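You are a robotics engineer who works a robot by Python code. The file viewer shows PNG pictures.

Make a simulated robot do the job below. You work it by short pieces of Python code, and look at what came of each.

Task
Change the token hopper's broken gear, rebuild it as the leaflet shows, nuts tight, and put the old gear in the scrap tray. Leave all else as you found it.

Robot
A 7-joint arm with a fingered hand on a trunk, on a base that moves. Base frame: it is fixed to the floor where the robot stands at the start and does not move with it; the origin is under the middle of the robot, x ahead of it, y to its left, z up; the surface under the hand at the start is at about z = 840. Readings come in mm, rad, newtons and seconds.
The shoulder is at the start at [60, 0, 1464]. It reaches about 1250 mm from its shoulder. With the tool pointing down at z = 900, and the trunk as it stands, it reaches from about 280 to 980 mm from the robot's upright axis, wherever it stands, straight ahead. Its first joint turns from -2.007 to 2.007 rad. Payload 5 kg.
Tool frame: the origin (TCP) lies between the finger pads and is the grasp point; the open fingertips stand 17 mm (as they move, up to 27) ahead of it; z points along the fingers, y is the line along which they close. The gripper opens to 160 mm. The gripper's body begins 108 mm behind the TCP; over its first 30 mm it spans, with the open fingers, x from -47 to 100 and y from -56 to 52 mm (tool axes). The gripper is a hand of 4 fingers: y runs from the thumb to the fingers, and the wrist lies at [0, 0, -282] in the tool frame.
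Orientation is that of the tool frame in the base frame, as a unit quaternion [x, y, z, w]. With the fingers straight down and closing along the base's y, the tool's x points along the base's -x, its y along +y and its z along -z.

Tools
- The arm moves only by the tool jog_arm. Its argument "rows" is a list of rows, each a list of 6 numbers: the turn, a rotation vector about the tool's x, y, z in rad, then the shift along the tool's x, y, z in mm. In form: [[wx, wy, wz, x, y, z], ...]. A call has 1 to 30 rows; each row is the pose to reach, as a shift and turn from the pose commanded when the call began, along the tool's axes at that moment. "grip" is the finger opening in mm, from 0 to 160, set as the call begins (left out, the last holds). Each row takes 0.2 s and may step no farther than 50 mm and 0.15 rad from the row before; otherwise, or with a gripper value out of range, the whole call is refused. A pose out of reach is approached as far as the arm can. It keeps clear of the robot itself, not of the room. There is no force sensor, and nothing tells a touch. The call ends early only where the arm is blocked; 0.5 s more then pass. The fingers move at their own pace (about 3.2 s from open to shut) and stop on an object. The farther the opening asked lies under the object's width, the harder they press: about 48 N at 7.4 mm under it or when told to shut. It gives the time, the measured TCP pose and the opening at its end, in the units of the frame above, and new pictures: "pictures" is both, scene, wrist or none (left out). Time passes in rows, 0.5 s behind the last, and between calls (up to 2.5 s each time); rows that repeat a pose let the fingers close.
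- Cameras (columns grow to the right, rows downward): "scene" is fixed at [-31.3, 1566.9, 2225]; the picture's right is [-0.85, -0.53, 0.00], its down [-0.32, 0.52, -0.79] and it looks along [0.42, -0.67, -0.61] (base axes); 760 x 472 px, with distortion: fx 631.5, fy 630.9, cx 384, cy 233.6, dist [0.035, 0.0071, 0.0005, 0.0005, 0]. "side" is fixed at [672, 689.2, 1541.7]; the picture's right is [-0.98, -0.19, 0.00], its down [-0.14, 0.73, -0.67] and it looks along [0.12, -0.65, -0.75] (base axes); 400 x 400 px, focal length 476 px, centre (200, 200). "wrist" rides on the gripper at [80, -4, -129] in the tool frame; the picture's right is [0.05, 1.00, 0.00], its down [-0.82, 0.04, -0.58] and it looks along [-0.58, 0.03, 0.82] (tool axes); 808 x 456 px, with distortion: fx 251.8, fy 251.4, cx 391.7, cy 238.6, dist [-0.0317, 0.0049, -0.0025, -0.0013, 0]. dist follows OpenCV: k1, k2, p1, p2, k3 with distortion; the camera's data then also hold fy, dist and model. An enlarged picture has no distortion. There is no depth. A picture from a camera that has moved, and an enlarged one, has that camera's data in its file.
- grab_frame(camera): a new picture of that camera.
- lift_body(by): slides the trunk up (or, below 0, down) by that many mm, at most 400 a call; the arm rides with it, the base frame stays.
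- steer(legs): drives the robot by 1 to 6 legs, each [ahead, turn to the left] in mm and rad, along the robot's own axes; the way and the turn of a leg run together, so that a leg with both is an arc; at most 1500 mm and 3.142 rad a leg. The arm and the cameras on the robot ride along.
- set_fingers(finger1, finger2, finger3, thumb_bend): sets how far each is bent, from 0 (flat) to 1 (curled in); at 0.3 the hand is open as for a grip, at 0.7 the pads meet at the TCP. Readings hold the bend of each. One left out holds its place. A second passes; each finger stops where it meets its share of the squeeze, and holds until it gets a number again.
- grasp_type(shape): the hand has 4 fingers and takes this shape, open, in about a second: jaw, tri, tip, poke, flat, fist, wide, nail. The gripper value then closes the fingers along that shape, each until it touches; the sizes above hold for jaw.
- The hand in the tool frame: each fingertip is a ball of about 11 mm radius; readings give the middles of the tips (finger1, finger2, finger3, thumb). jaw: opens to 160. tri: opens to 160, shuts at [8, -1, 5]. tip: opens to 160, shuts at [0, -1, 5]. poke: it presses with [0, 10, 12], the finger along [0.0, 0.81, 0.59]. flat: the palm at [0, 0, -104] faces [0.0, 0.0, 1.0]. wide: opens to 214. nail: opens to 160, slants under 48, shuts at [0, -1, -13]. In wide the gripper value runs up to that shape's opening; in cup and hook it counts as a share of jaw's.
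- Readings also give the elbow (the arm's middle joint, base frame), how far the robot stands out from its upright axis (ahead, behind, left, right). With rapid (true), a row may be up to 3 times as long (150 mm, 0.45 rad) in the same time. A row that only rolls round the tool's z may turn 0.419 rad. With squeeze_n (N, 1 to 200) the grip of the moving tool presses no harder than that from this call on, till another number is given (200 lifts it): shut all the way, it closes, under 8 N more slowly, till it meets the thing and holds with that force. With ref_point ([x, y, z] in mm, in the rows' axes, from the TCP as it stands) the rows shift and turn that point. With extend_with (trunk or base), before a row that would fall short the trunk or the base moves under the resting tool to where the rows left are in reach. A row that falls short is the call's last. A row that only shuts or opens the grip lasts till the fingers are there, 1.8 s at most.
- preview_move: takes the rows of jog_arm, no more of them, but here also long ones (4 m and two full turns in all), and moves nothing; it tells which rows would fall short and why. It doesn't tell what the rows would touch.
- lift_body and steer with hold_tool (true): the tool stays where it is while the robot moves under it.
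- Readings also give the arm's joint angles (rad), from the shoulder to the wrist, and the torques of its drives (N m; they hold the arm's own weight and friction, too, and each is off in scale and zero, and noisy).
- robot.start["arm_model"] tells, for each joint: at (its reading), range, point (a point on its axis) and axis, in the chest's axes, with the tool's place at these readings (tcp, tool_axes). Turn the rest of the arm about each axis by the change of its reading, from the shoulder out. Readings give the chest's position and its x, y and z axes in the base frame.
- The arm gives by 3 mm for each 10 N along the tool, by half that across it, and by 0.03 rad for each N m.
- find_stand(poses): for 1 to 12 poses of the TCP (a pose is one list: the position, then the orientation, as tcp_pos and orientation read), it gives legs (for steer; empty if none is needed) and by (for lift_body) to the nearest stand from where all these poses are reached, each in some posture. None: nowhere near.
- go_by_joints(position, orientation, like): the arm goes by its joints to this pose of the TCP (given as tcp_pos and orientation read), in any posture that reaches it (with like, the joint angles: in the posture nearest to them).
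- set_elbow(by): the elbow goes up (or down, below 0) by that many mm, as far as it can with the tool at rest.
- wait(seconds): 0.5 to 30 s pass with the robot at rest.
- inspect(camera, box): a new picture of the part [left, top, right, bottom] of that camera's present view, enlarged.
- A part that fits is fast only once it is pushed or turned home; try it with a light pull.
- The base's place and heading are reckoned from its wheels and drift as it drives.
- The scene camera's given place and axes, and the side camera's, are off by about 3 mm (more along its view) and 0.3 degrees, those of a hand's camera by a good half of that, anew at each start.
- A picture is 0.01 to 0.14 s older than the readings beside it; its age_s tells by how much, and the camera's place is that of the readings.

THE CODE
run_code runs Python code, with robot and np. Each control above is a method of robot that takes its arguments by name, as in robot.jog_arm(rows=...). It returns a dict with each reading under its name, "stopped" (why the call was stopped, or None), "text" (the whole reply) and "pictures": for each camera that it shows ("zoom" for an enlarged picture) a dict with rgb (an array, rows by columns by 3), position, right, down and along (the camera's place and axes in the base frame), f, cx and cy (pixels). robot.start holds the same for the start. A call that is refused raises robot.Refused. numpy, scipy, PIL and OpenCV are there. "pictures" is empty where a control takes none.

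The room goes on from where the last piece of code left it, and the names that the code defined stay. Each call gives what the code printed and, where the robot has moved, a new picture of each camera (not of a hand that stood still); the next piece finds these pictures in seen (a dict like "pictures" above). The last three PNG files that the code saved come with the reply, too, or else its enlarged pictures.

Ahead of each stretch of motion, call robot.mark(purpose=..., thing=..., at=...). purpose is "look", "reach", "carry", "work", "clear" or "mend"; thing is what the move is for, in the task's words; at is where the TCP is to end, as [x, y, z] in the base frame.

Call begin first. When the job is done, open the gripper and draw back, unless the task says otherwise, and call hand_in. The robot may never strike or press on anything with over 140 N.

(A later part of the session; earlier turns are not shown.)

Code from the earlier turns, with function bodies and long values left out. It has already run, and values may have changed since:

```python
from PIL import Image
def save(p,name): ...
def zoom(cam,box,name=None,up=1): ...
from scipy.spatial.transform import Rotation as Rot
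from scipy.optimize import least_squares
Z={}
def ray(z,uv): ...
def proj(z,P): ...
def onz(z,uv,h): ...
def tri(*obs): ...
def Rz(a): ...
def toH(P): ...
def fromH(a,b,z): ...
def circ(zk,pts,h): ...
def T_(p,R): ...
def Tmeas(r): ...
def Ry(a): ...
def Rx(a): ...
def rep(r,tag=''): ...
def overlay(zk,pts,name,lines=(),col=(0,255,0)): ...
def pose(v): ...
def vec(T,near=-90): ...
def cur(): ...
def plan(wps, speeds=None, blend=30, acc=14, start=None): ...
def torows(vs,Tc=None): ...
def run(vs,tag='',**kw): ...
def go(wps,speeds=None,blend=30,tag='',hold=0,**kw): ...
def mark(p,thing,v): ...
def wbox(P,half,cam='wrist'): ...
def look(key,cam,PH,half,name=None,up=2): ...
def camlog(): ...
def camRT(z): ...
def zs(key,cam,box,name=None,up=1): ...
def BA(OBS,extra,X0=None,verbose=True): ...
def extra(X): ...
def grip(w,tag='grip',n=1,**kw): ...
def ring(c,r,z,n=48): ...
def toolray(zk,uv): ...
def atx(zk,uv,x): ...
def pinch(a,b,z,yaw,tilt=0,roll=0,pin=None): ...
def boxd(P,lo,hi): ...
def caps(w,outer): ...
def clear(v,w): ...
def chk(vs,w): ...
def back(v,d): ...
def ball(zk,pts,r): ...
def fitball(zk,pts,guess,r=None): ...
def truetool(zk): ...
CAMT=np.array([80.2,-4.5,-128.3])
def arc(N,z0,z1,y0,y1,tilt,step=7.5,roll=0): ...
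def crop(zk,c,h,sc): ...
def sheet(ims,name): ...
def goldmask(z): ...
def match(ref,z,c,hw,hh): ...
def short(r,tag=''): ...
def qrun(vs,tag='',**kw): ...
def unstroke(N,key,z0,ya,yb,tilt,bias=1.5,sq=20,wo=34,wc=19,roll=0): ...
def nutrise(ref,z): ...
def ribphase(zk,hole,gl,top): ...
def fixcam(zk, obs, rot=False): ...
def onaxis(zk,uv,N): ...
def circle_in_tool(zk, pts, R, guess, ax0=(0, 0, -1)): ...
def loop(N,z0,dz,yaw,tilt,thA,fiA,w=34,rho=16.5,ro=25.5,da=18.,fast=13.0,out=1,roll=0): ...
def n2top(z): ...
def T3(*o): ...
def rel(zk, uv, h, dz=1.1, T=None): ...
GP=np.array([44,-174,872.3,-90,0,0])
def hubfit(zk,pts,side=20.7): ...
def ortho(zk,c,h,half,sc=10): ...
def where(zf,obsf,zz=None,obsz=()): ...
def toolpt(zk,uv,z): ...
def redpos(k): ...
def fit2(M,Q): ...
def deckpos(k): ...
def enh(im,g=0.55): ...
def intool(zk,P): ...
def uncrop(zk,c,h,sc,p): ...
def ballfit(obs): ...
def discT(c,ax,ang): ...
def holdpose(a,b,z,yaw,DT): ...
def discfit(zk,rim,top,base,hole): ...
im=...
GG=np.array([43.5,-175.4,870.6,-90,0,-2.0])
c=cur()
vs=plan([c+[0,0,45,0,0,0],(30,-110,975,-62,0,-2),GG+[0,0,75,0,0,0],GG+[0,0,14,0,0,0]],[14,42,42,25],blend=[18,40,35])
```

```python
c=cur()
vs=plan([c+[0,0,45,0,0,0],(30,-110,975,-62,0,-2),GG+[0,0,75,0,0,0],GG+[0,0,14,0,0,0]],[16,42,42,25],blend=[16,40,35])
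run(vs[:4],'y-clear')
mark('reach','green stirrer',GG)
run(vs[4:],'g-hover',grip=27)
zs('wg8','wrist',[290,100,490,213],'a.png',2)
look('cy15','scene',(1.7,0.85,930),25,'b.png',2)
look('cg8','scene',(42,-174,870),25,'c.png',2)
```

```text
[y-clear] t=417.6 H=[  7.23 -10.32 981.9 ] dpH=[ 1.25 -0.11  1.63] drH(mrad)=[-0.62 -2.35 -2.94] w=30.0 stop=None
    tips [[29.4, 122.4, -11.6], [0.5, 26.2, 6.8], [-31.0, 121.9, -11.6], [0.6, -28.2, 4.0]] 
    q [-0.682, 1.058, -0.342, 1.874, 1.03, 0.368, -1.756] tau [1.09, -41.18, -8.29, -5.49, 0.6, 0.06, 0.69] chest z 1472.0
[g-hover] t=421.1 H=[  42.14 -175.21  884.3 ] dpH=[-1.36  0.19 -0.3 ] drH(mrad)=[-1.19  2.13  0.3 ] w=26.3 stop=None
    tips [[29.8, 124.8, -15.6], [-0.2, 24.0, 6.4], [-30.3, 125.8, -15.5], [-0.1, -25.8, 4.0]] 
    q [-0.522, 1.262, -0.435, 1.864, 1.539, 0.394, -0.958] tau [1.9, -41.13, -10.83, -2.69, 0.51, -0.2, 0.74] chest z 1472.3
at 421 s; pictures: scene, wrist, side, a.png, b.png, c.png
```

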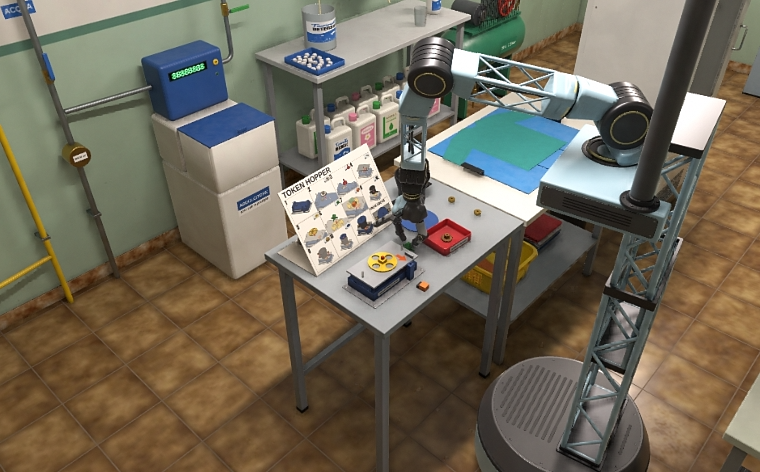

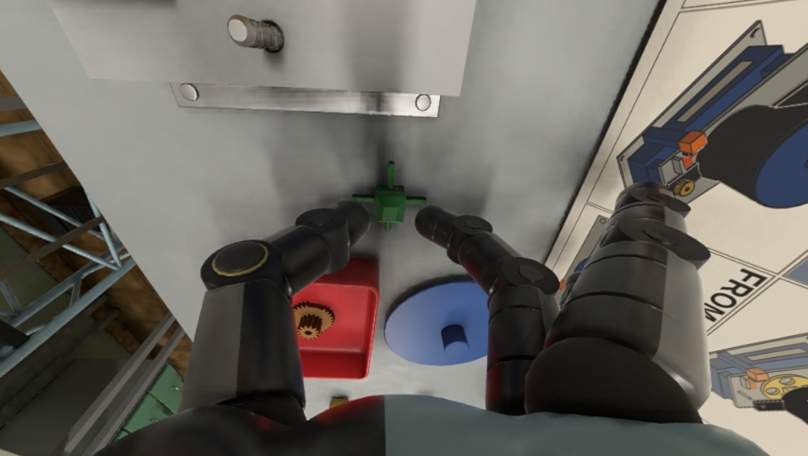

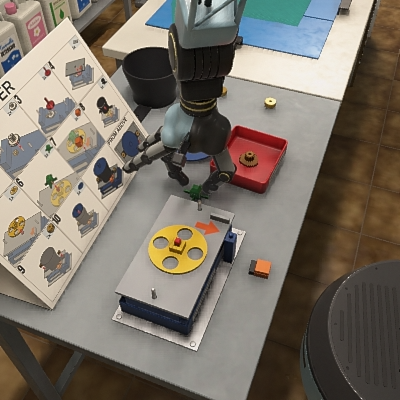

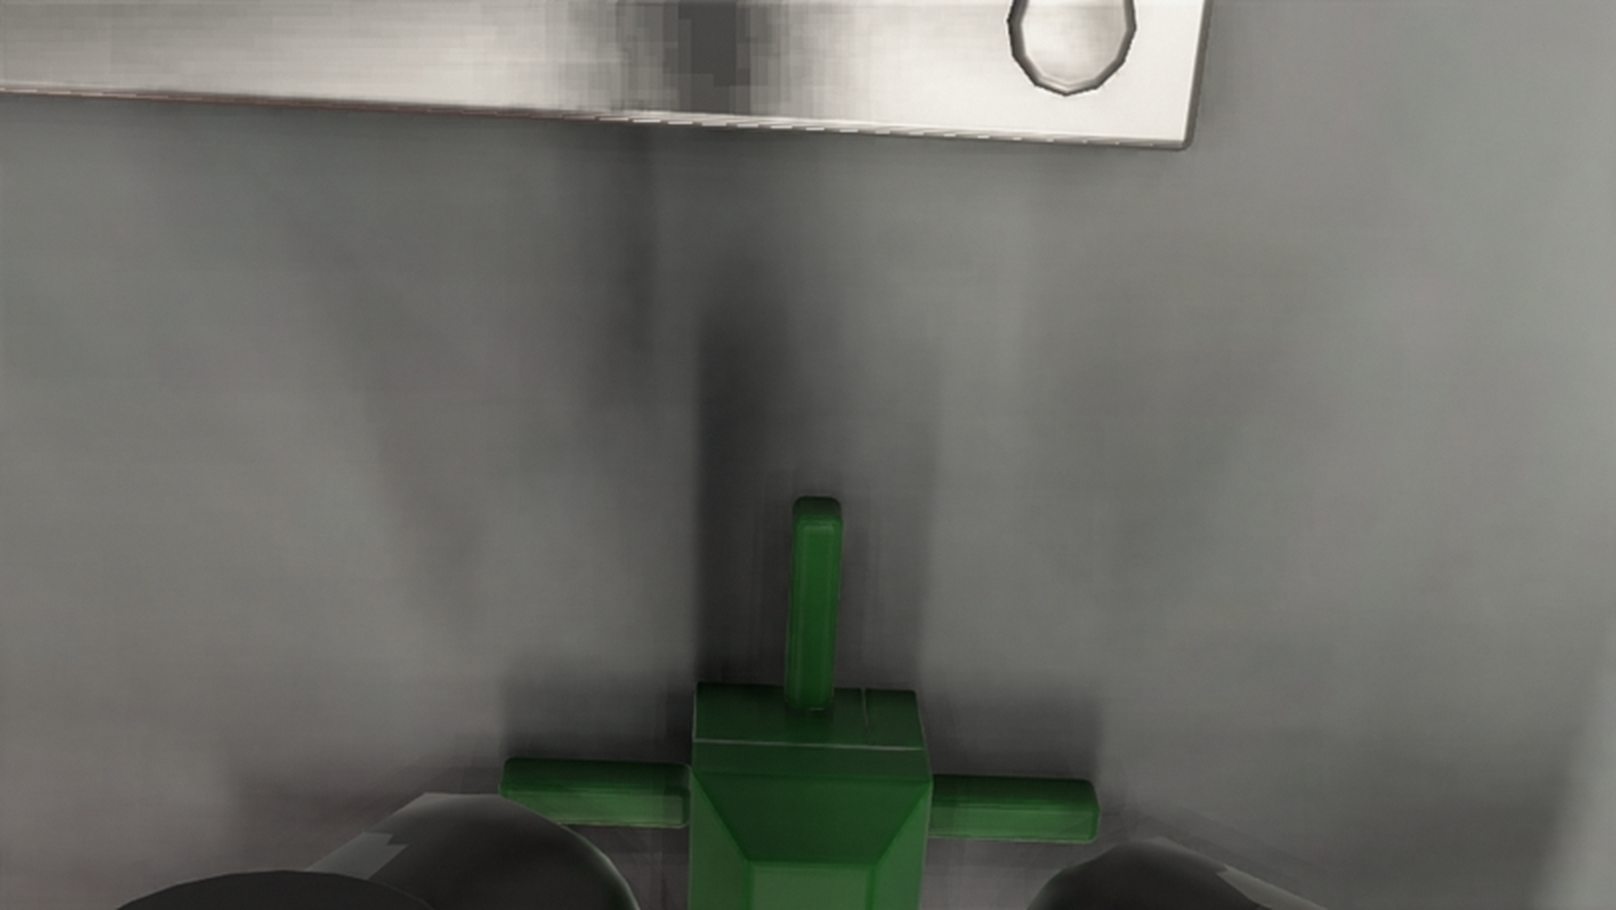

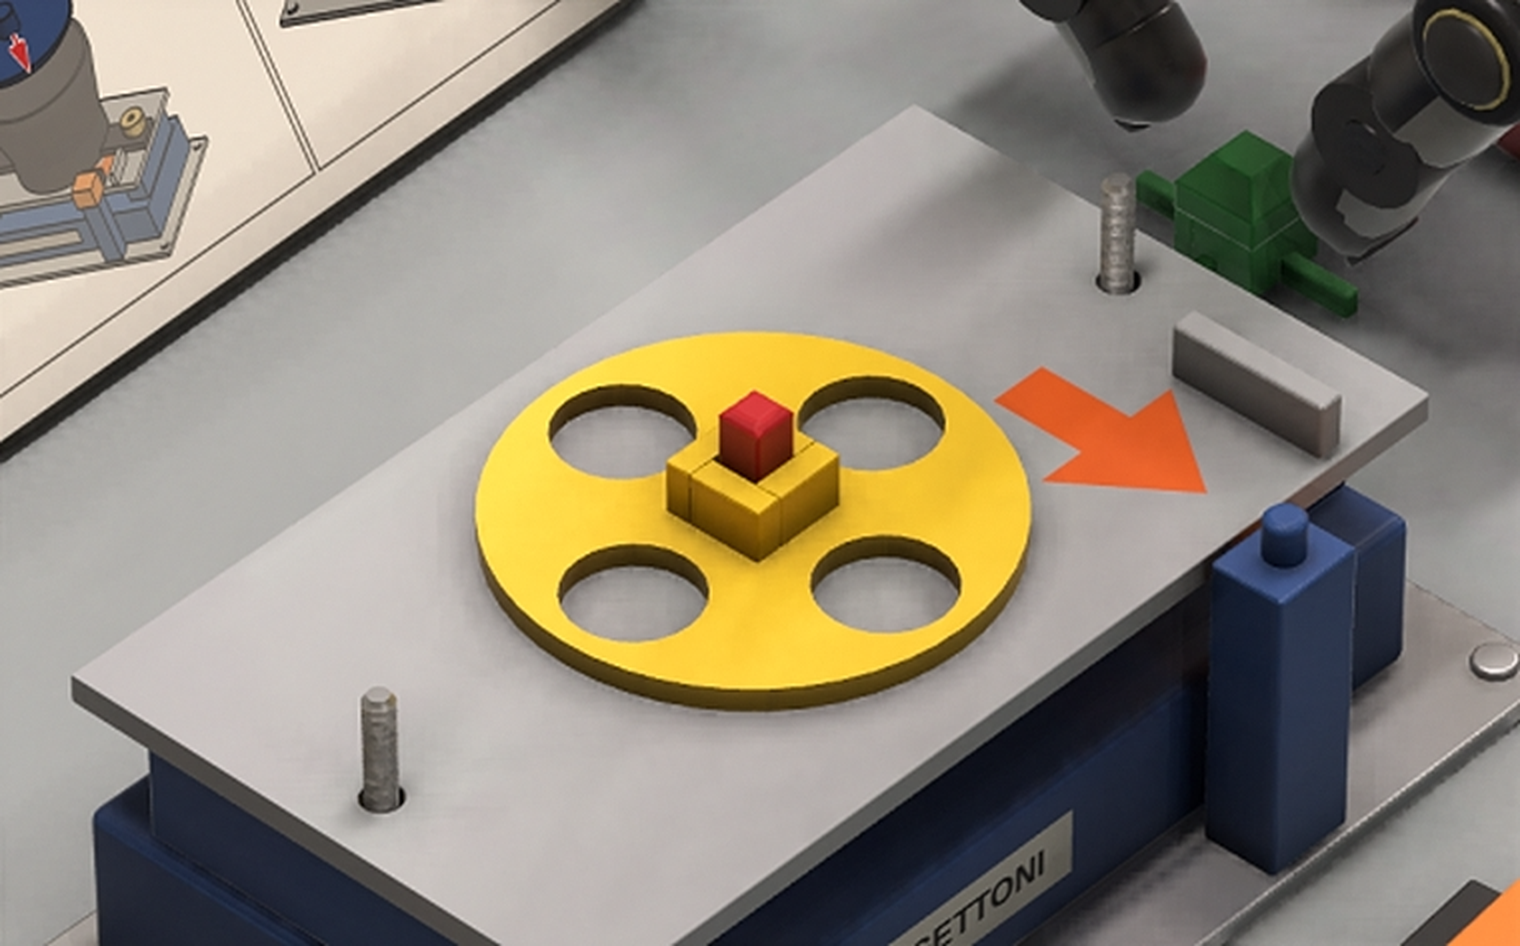

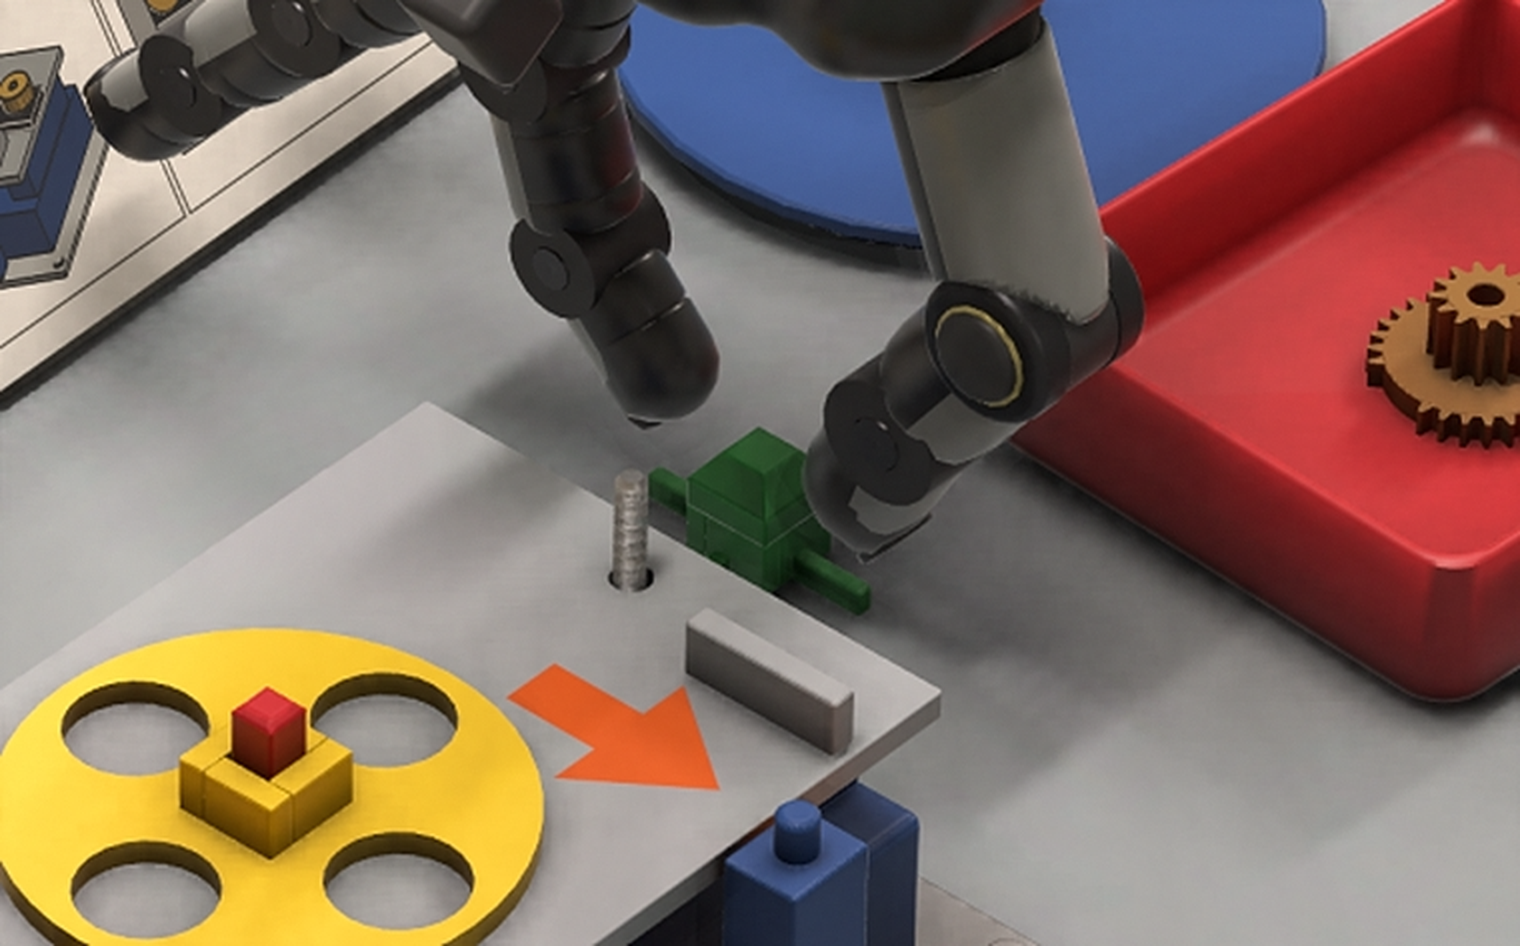

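```python
GB=[330,160,454,230]
zs('wg9','wrist',GB,None,2)
im=Image.fromarray(np.asarray(Z['wg9']['rgb']).astype(np.uint8)); enh(im.resize((im.width*2,im.height*2),Image.LANCZOS),0.6).save('a.png')
```

```text
at 421 s; pictures: a.png
```

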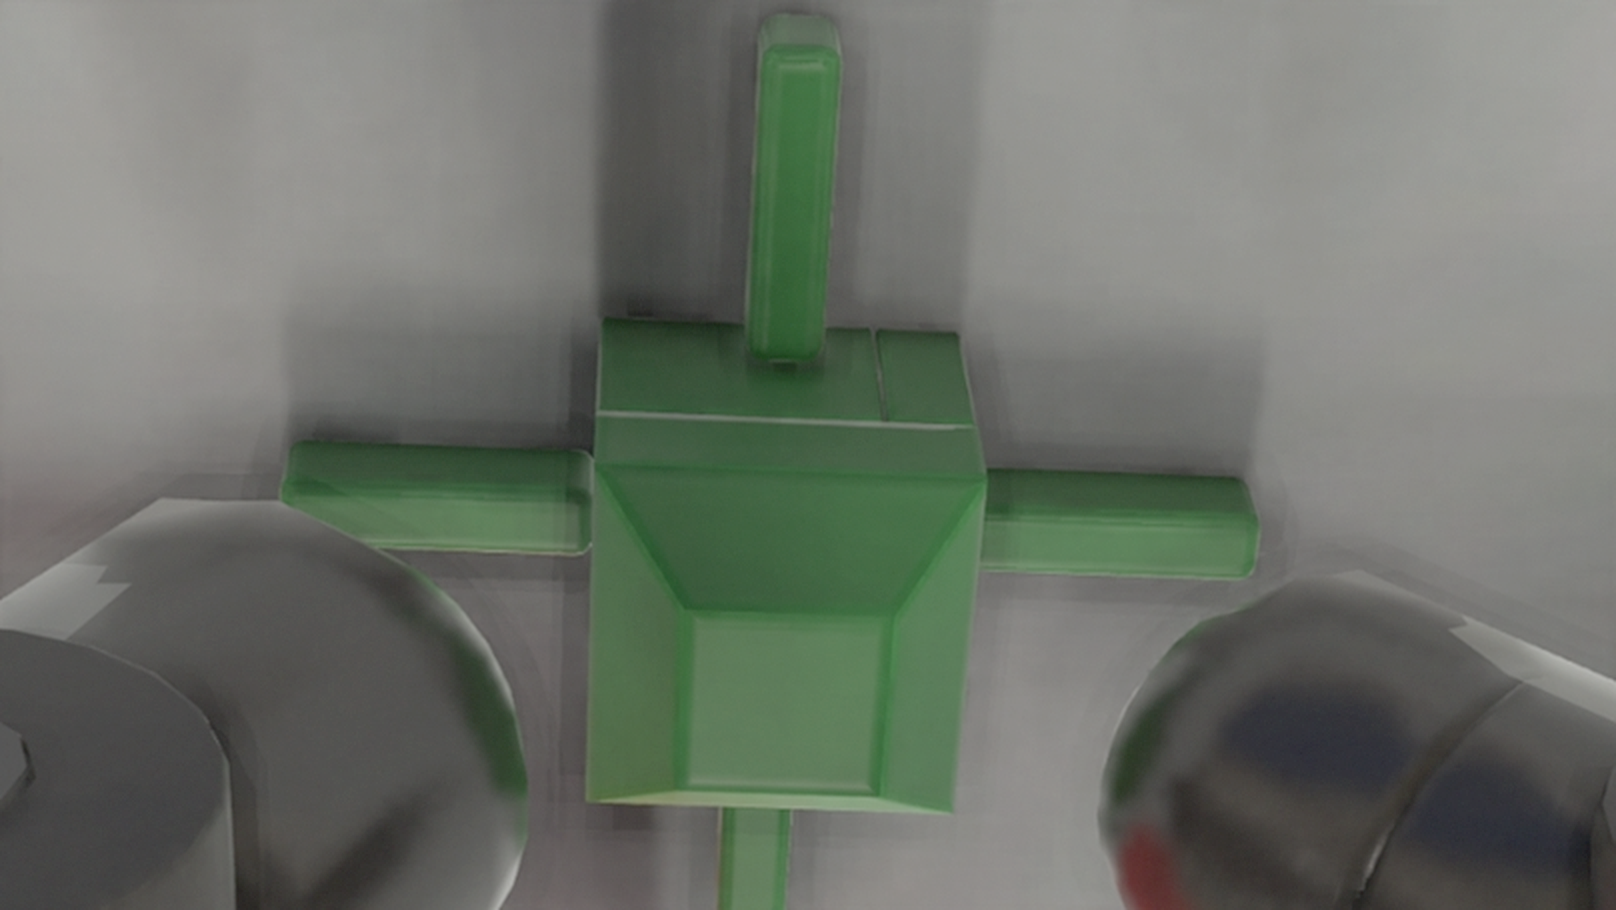

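```python
def gfit(zk,sh,top,bot,prior=0.0,rx0=0):
    # object frame like the tool's: z down, origin at the shoulder's middle. order: (+x,-y),(+x,+y),(-x,+y),(-x,-y)
    sq=np.array([[1,-1],[1,1],[-1,1],[-1,-1]])
    M=np.r_[np.c_[sq*9.4,np.zeros(4)],np.c_[sq*5.0,np.full(4,-6.)],np.c_[sq[:2]*9.4,np.full(2,16.7)]]
    D=np.array([toolray(zk,p)[1] for p in list(sh)+list(top)+list(bot)]); D/=np.linalg.norm(D,axis=1)[:,None]
    def res(x):
        R=Rot.from_rotvec(x[3:]).as_matrix(); P=x[:3]+M@R.T-CAMT
        return np.r_[np.cross(P,D).ravel(),(x[3]-rx0)*prior,x[4]*prior]
    s=least_squares(res,np.r_[0,0,5,0,0,0.]); print(zk,np.round(s.x[:3],2),np.round(np.degrees(s.x[3:]),1),np.abs(s.fun).max().round(2))
    return T_(s.x[:3],Rot.from_rotvec(s.x[3:]).as_matrix())
G9=gfit('wg9',[(594,464),(987,479),(952,812),(587,801)],[(684,608),(897,614),(882,797),(676,791)],[(602,318),(960,333)])
G6=gfit('wg6',[(629,341),(945,351),(918,611),(626,598)],[(697,453),(868,459),(855,600),(691,595)],[(644,208),(932,225)])
G5=gfit('wg5',[(645,373),(968,393),(938,658),(642,640)],[(714,496),(887,503),(876,646),(708,640)],[(666,244),(957,262)])
G4=gfit('wg4',[(613,428),(935,449),(906,716),(610,694)],[(679,553),(852,561),(842,703),(672,696)],[(645,301),(935,322)])
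for p in [(594,464),(987,479),(952,812),(587,801)]: print(toH(onz('wg9',p,867.7)).round(2), rel('wg9',p,867.7,dz=-0.3).round(2))
print(vec(truetool('wg9'),-90).round(2), vec(truetool('wg5'),-90).round(2), vec(truetool('wg6'),-90).round(2))
```

```text
wg9 [ 2.94 -1.48 14.19] [2.  0.5 0.4] 0.11
wg6 [ 0.66 -1.43  6.85] [-0.1  1.2  0. ] 0.34
wg5 [ 1.51 -1.42  3.38] [-0.9  1.   0.3] 0.19
wg4 [ 1.47 -1.8   3.57] [-2.9  0.9  0.1] 0.2
[  34.19 -165.6   867.7 ] [  33.15 -164.22  867.7 ]
[  53.52 -165.75  867.7 ] [  52.27 -164.36  867.7 ]
[  53.29 -184.97  867.7 ] [  52.04 -183.37  867.7 ]
[  34.11 -184.87  867.7 ] [  33.06 -183.27  867.7 ]
[  44.55 -176.02  885.86  -89.99   -0.06   -2.04] [  45.   -176.04  875.28  -90.13   -0.18    0.18] [  43.69 -173.64  876.42  -90.05    0.01    0.19]
at 421 s; pictures: none, as the robot has not moved
```

```python
GG=np.array([43.5,-175.4,871.4,-90.3,0,-2.0])
go([GG],[5],tag='g-down')
zs('wg10','wrist',GB,None,2)
def show(k,name,g=0.6):
    im=Image.fromarray(np.asarray(Z[k]['rgb']).astype(np.uint8)); enh(im.resize((im.width*2,im.height*2),Image.LANCZOS),g).save(name)
GB=[320,170,464,251]
zs('wg10','wrist',GB,None,2); show('wg10','a.png')
look('cg10','scene',(42,-174,865),20,None,2); show('cg10','b.png',0.7)
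```

```text
[g-down] t=421.9 H=[  42.86 -175.27  873.1 ] dpH=[-0.64  0.13  1.7 ] drH(mrad)=[-0.93 -0.69  5.55] w=27.0 stop=None
    tips [[29.8, 124.8, -15.6], [0.0, 23.4, 5.9], [-30.3, 125.8, -15.5], [-0.1, -25.8, 4.0]] 
    q [-0.513, 1.281, -0.422, 1.85, 1.56, 0.382, -0.977] tau [1.58, -38.82, -9.35, -1.02, 0.29, 0.01, 0.86] chest z 1472.4
at 422 s; pictures: scene, wrist, side, a.png, b.png
```

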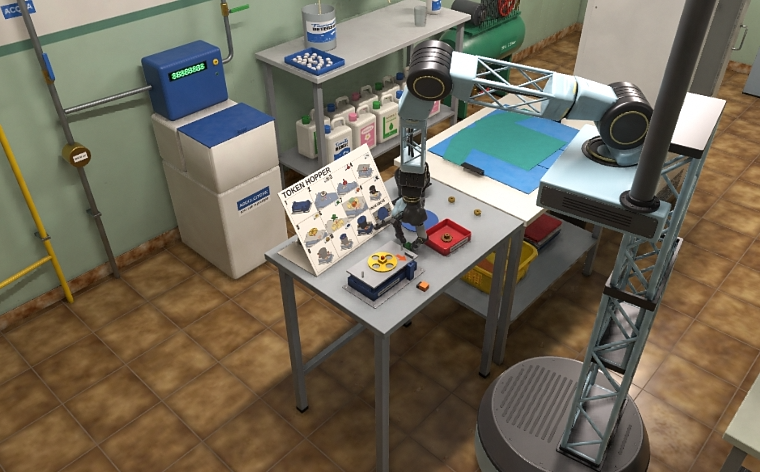

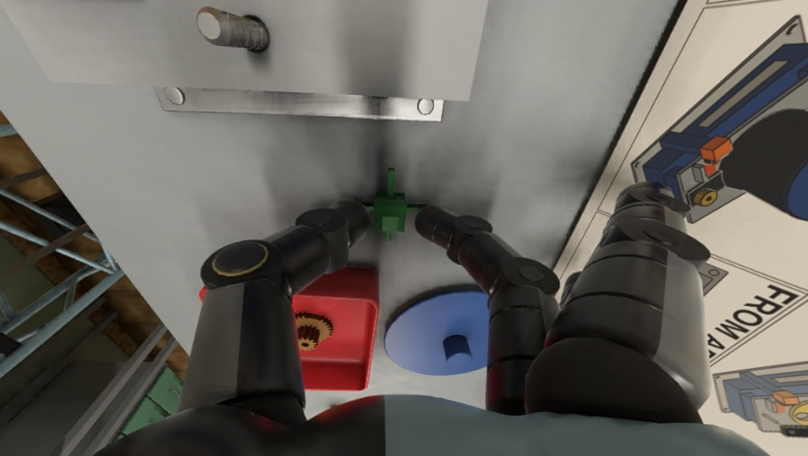

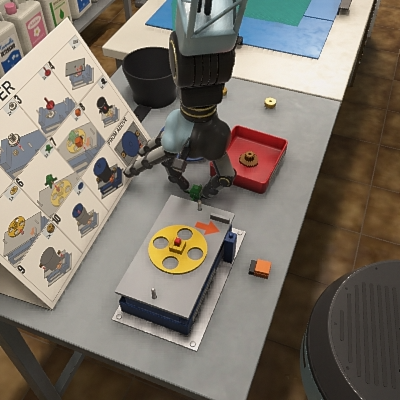

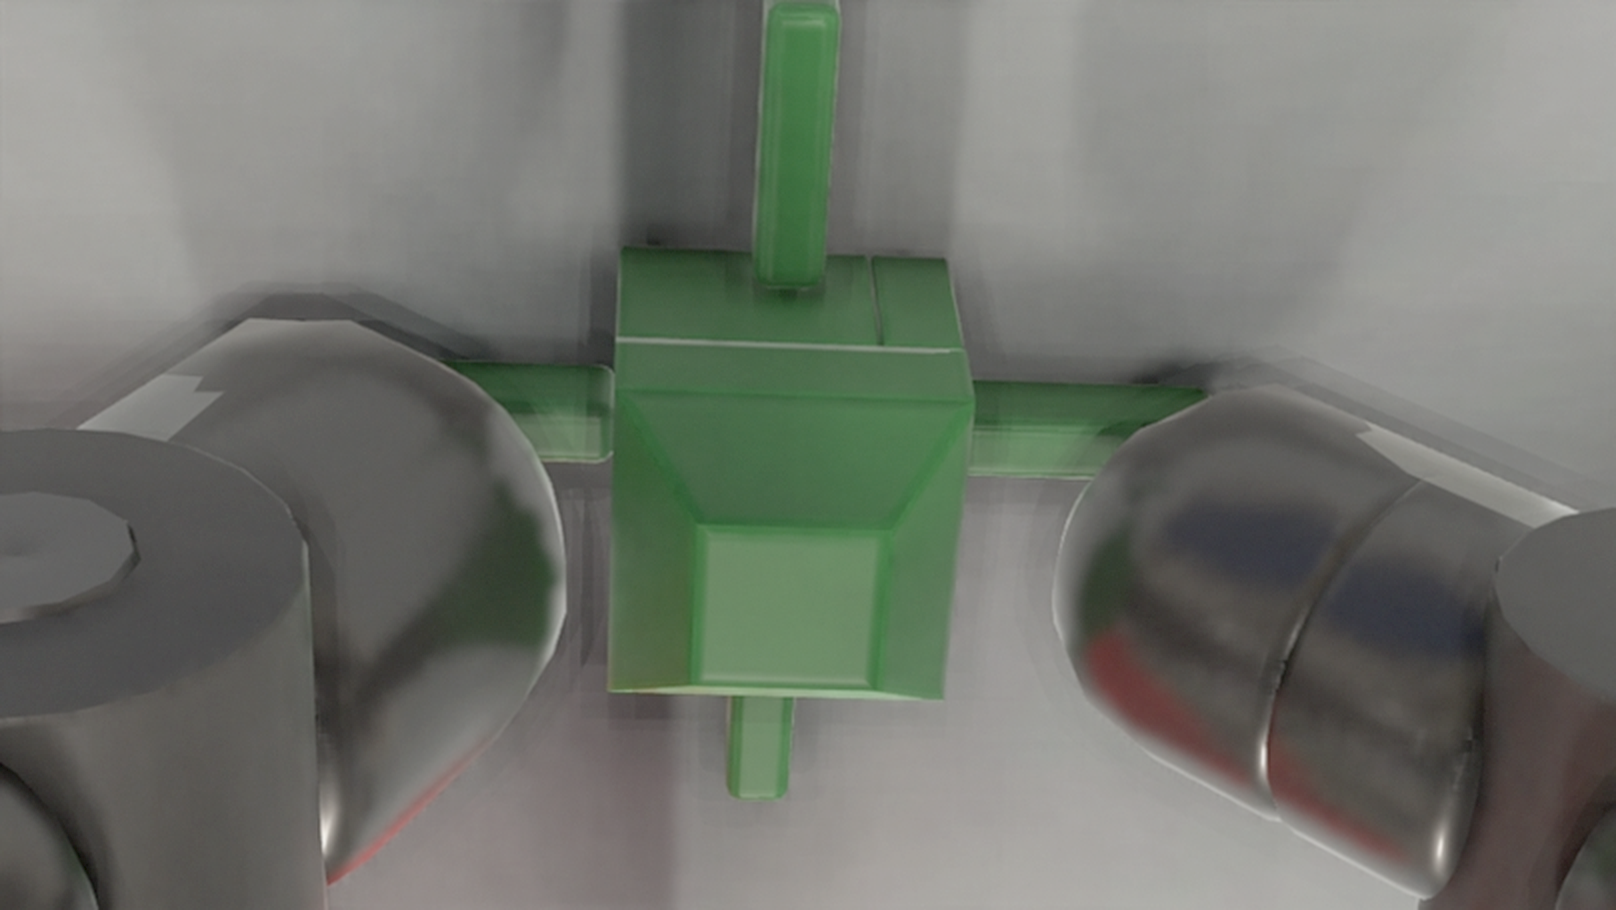

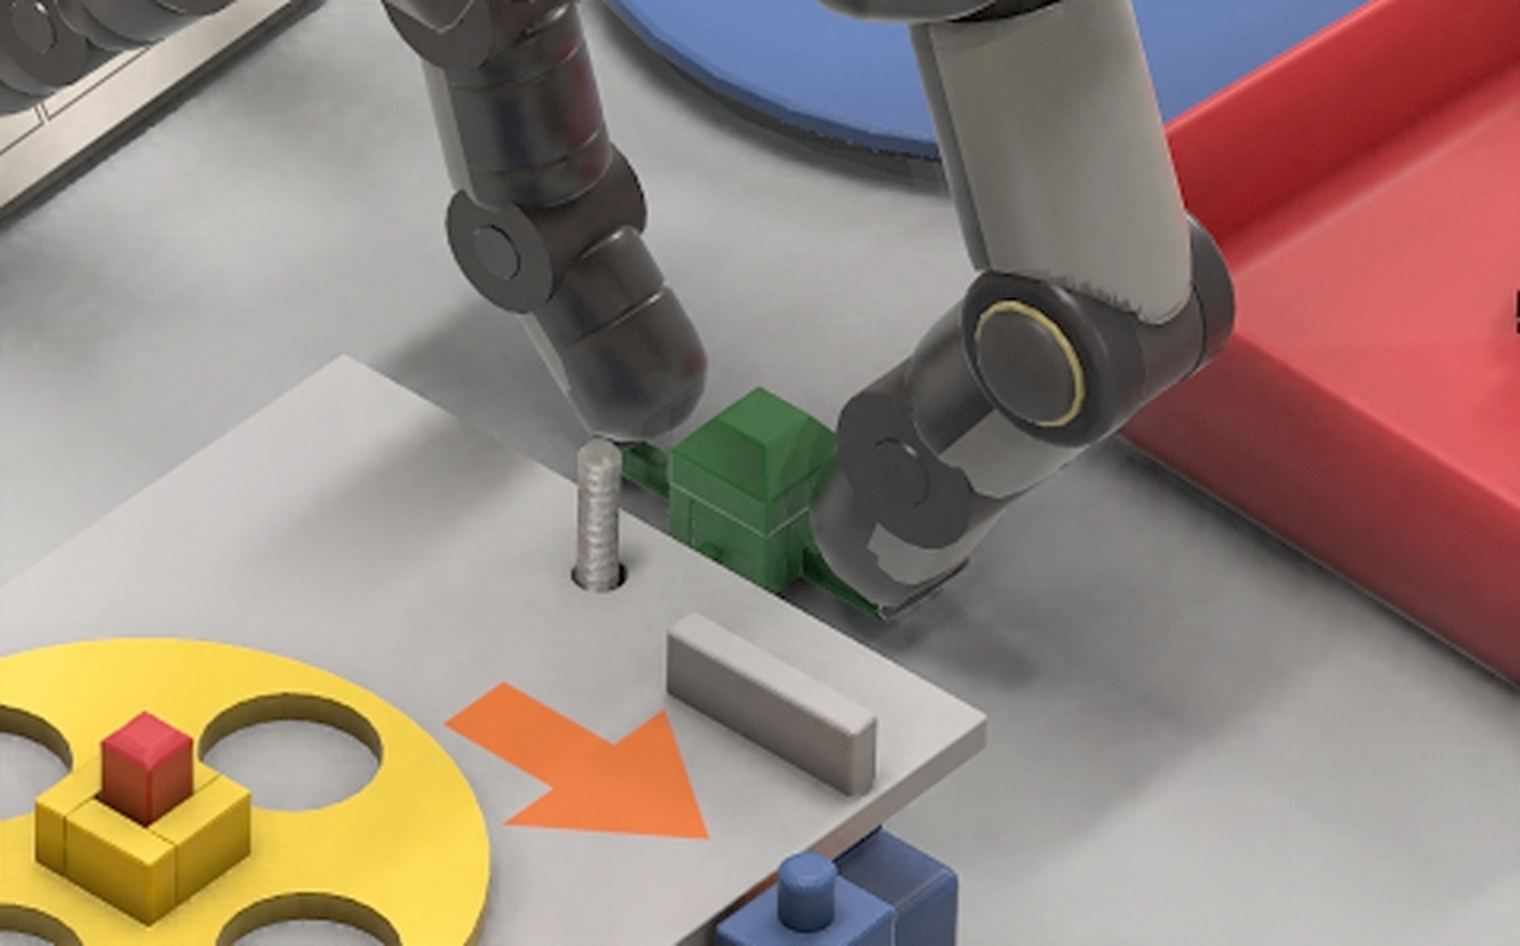

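```python
G10=gfit('wg10',[(614,388),(974,402),(944,699),(608,690)],[(697,522),(892,528),(878,690),(691,684)],[(622,247),(946,260)])
run([GG+[0,0,0.6,0,0,0]]*5,'g-pinch',grip=0,squeeze_n=12)
zs('wg11','wrist',GB,None,2)
mark('carry','green stirrer',(1.5,1.2,955.6))
go([GG+[0,0,12,0,0,0]],[5],tag='g-lift')
zs('wg12','wrist',GB,None,2); show('wg11','a.png'); show('wg12','b.png')
print(match(Z['wg11'],Z['wg12'],(395,260),70,90))
```

```text
wg10 [ 2.58 -1.36  3.05] [2.2 0.4 0.4] 0.16
[g-pinch] t=423.4 H=[  42.61 -175.52  873.  ] dpH=[-0.89 -0.12  1.  ] drH(mrad)=[0.15 3.67 2.75] w=19.4 stop=None
    tips [[30.0, 110.5, -3.4], [0.2, 16.3, 4.2], [-29.6, 113.0, -4.1], [0.4, -25.0, 4.5]] 
    q [-0.513, 1.281, -0.424, 1.848, 1.55, 0.387, -0.965] tau [1.32, -39.31, -10.18, -2.5, 0.43, -0.13, 0.81] chest z 1472.3
[g-lift] t=424.4 H=[  44.14 -175.54  883.8 ] dpH=[ 0.64 -0.14  0.4 ] drH(mrad)=[-2.44  0.57  3.98] w=19.3 stop=None
    tips [[29.9, 98.1, 3.6], [-0.2, 14.7, 4.1], [-30.4, 96.4, 4.1], [0.4, -25.0, 4.5]] 
    q [-0.515, 1.262, -0.428, 1.864, 1.538, 0.387, -0.96] tau [0.98, -41.04, -10.99, -2.5, 0.46, -0.17, 0.77] chest z 1472.3
(array([-12.,   1.]), 0.923777163028717)
at 424 s; pictures: scene, wrist, side, a.png, b.png
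```

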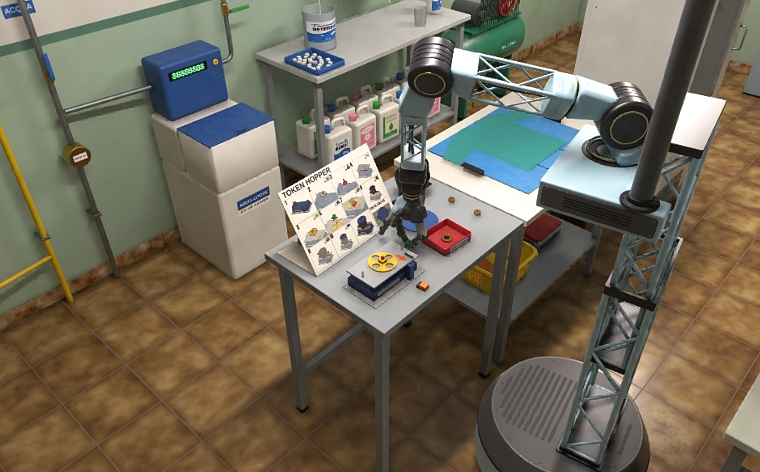

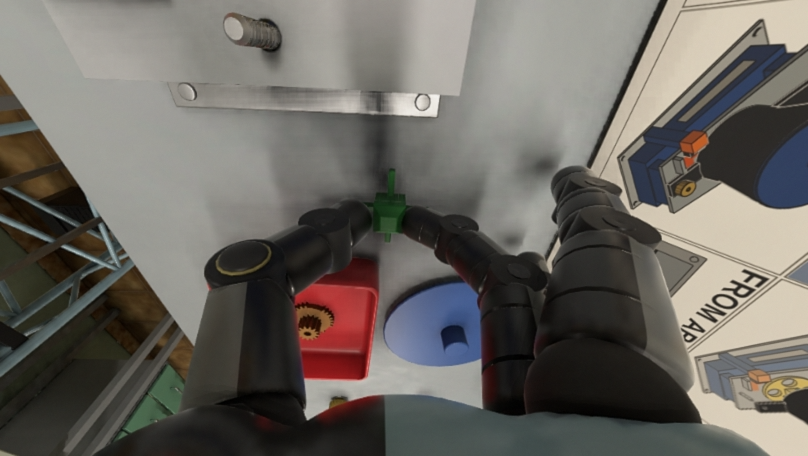

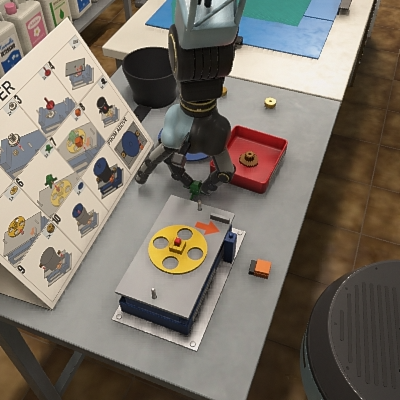

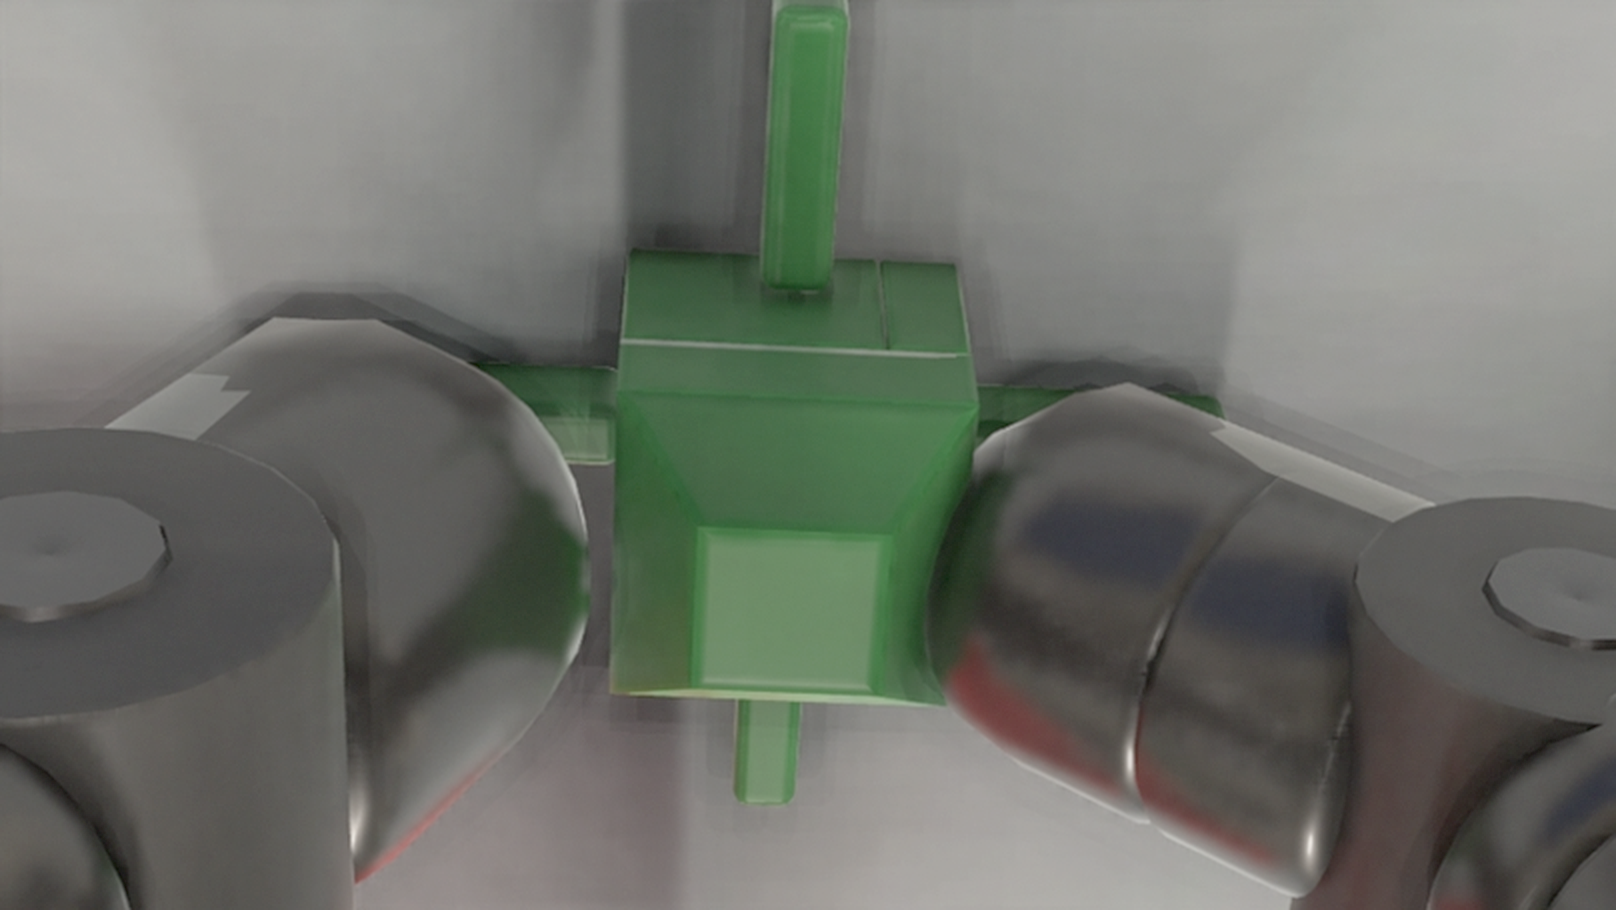

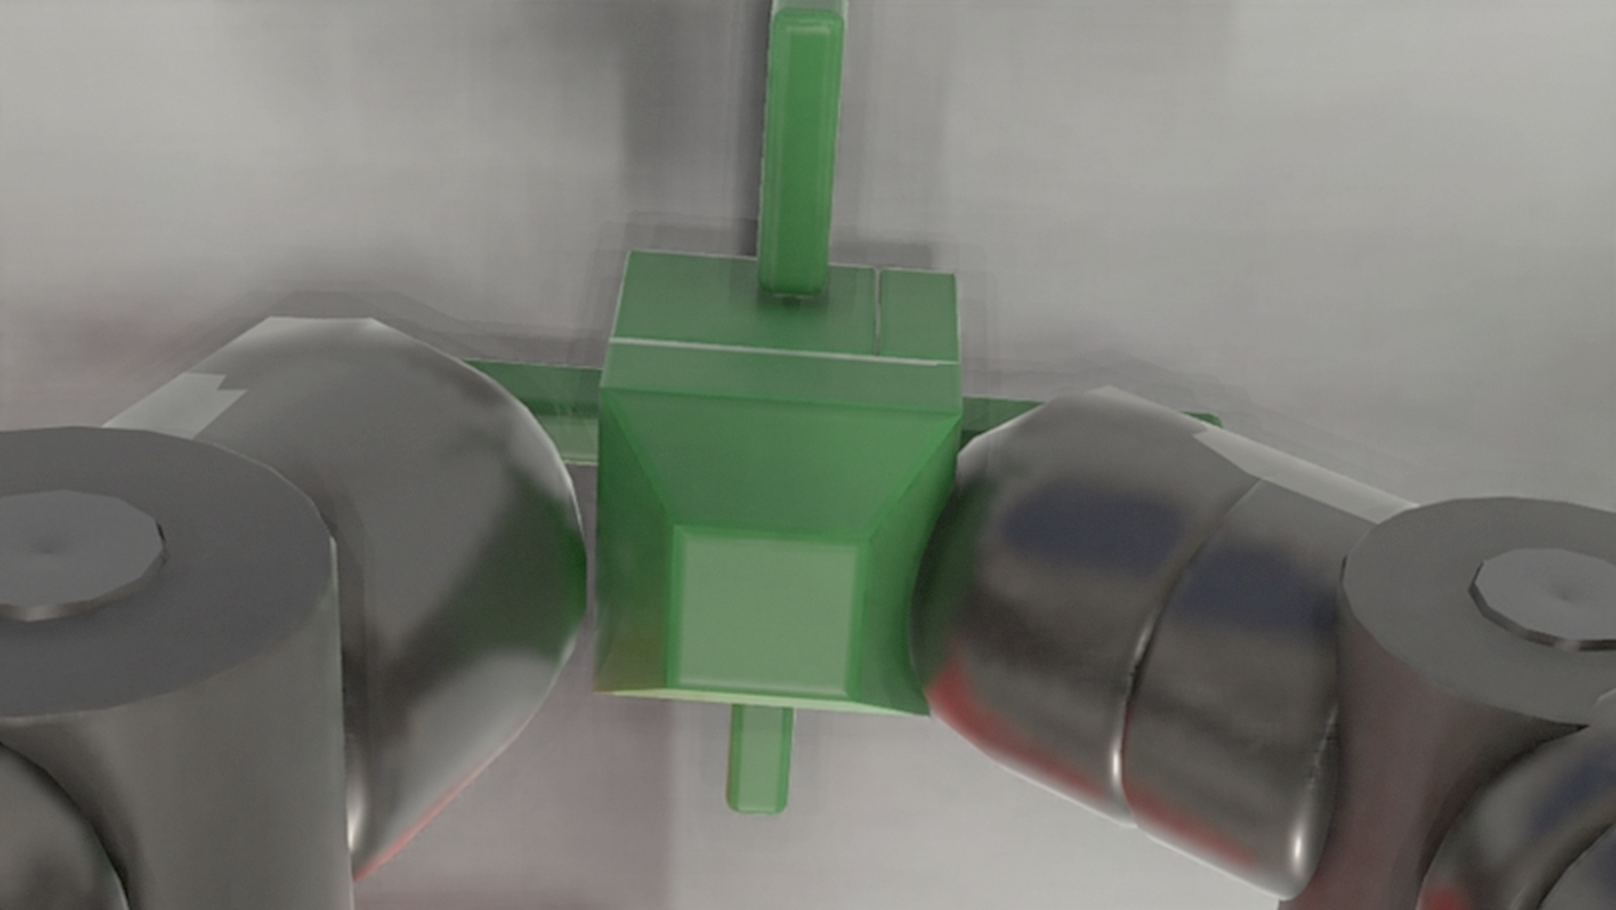

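```python
G12=gfit('wg12',[(601,388),(961,413),(931,716),(594,691)],[(675,524),(870,536),(857,703),(668,689)],[(631,251),(954,274)])
look('cg12','scene',(42,-174,875),12,None,2); show('cg12','a.png',0.6)
look('sg12','side',(42,-174,875),34,None,2); show('sg12','b.png',0.6)
zs('wg12b','wrist',GB,None,2); print(match(Z['wg12'],Z['wg12b'],(395,260),70,90))
```

```text
wg12 [ 2.6  -2.1   2.16] [-1.8 -0.3  0.5] 0.21
(array([0., 0.]), 0.9979414939880371)
at 424 s; pictures: a.png, b.png
```

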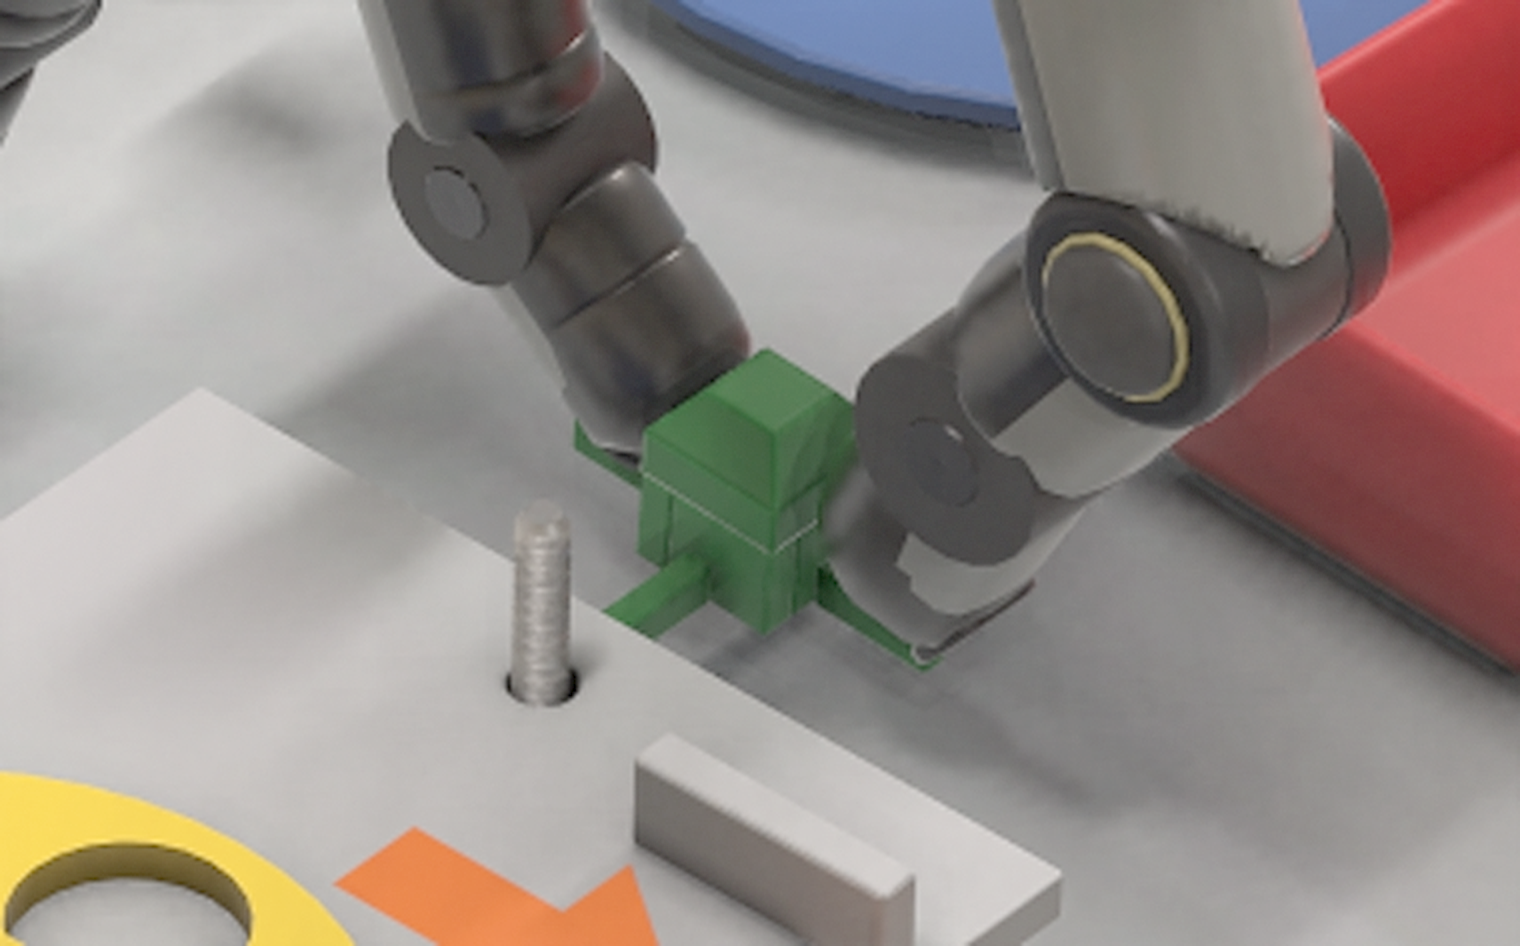

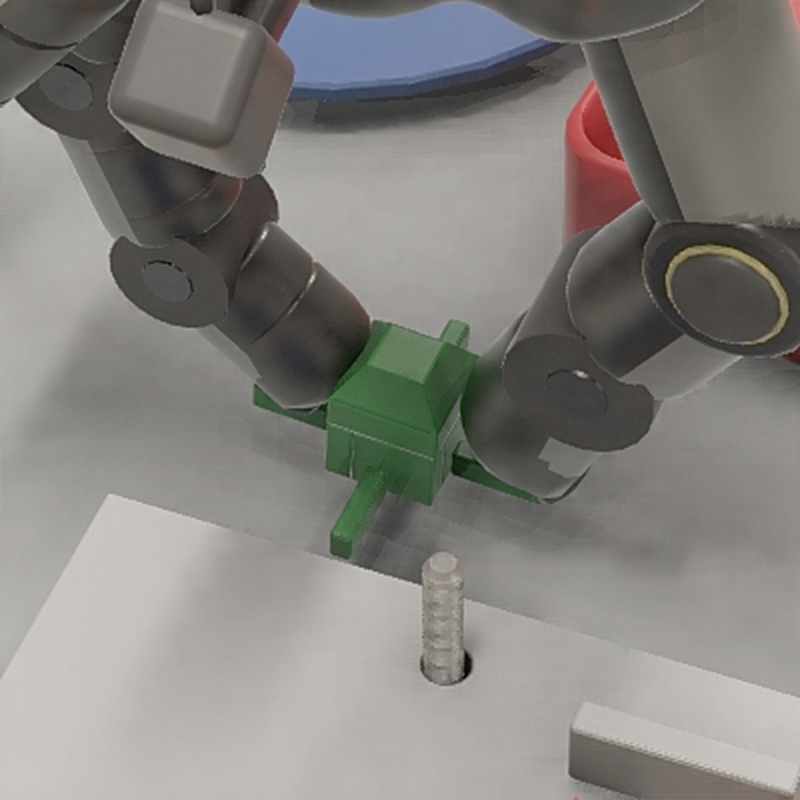

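```python
mark('mend','green stirrer',(43.7,-174.6,872.7))
go([(43.5,-175.4,871.9,-90.3,0,1.6)],[5],tag='g-set')
G2=np.array([43.3,-174.6,872.7,-90.3,0,0.3])
c=cur()
run([c,c+(G2-c)*0.3,c+(G2-c)*0.7,G2],'g-open',grip=25)
zs('wg13','wrist',GB,None,2); show('wg13','a.png')
look('cg13','scene',(42,-174,865),12,None,2); show('cg13','b.png',0.6)
```

```text
[g-set] t=425.7 H=[  44.2  -174.81  872.6 ] dpH=[0.7  0.59 0.7 ] drH(mrad)=[-1.26 -1.05 -5.68] w=19.3 stop=None
    tips [[29.9, 98.1, 3.6], [-0.2, 14.7, 4.1], [-29.8, 93.8, 3.8], [0.4, -25.0, 4.5]] 
    q [-0.529, 1.302, -0.464, 1.808, 1.398, 0.466, -0.799] tau [1.09, -41.65, -11.59, -2.69, 0.48, -0.03, 0.73] chest z 1472.3
[g-open] t=427.6 H=[  42.83 -175.07  874.4 ] dpH=[-0.47 -0.47  1.7 ] drH(mrad)=[ 0.73  1.94 -4.43] w=23.7 stop=None
    tips [[30.2, 118.3, -9.4], [-0.1, 21.3, 5.7], [-29.9, 117.2, -8.8], [0.4, -25.0, 4.5]] 
    q [-0.531, 1.297, -0.457, 1.822, 1.445, 0.445, -0.843] tau [1.36, -41.23, -11.11, -2.3, 0.56, -0.16, 0.73] chest z 1471.6
at 430 s; pictures: scene, wrist, side, a.png, b.png
```

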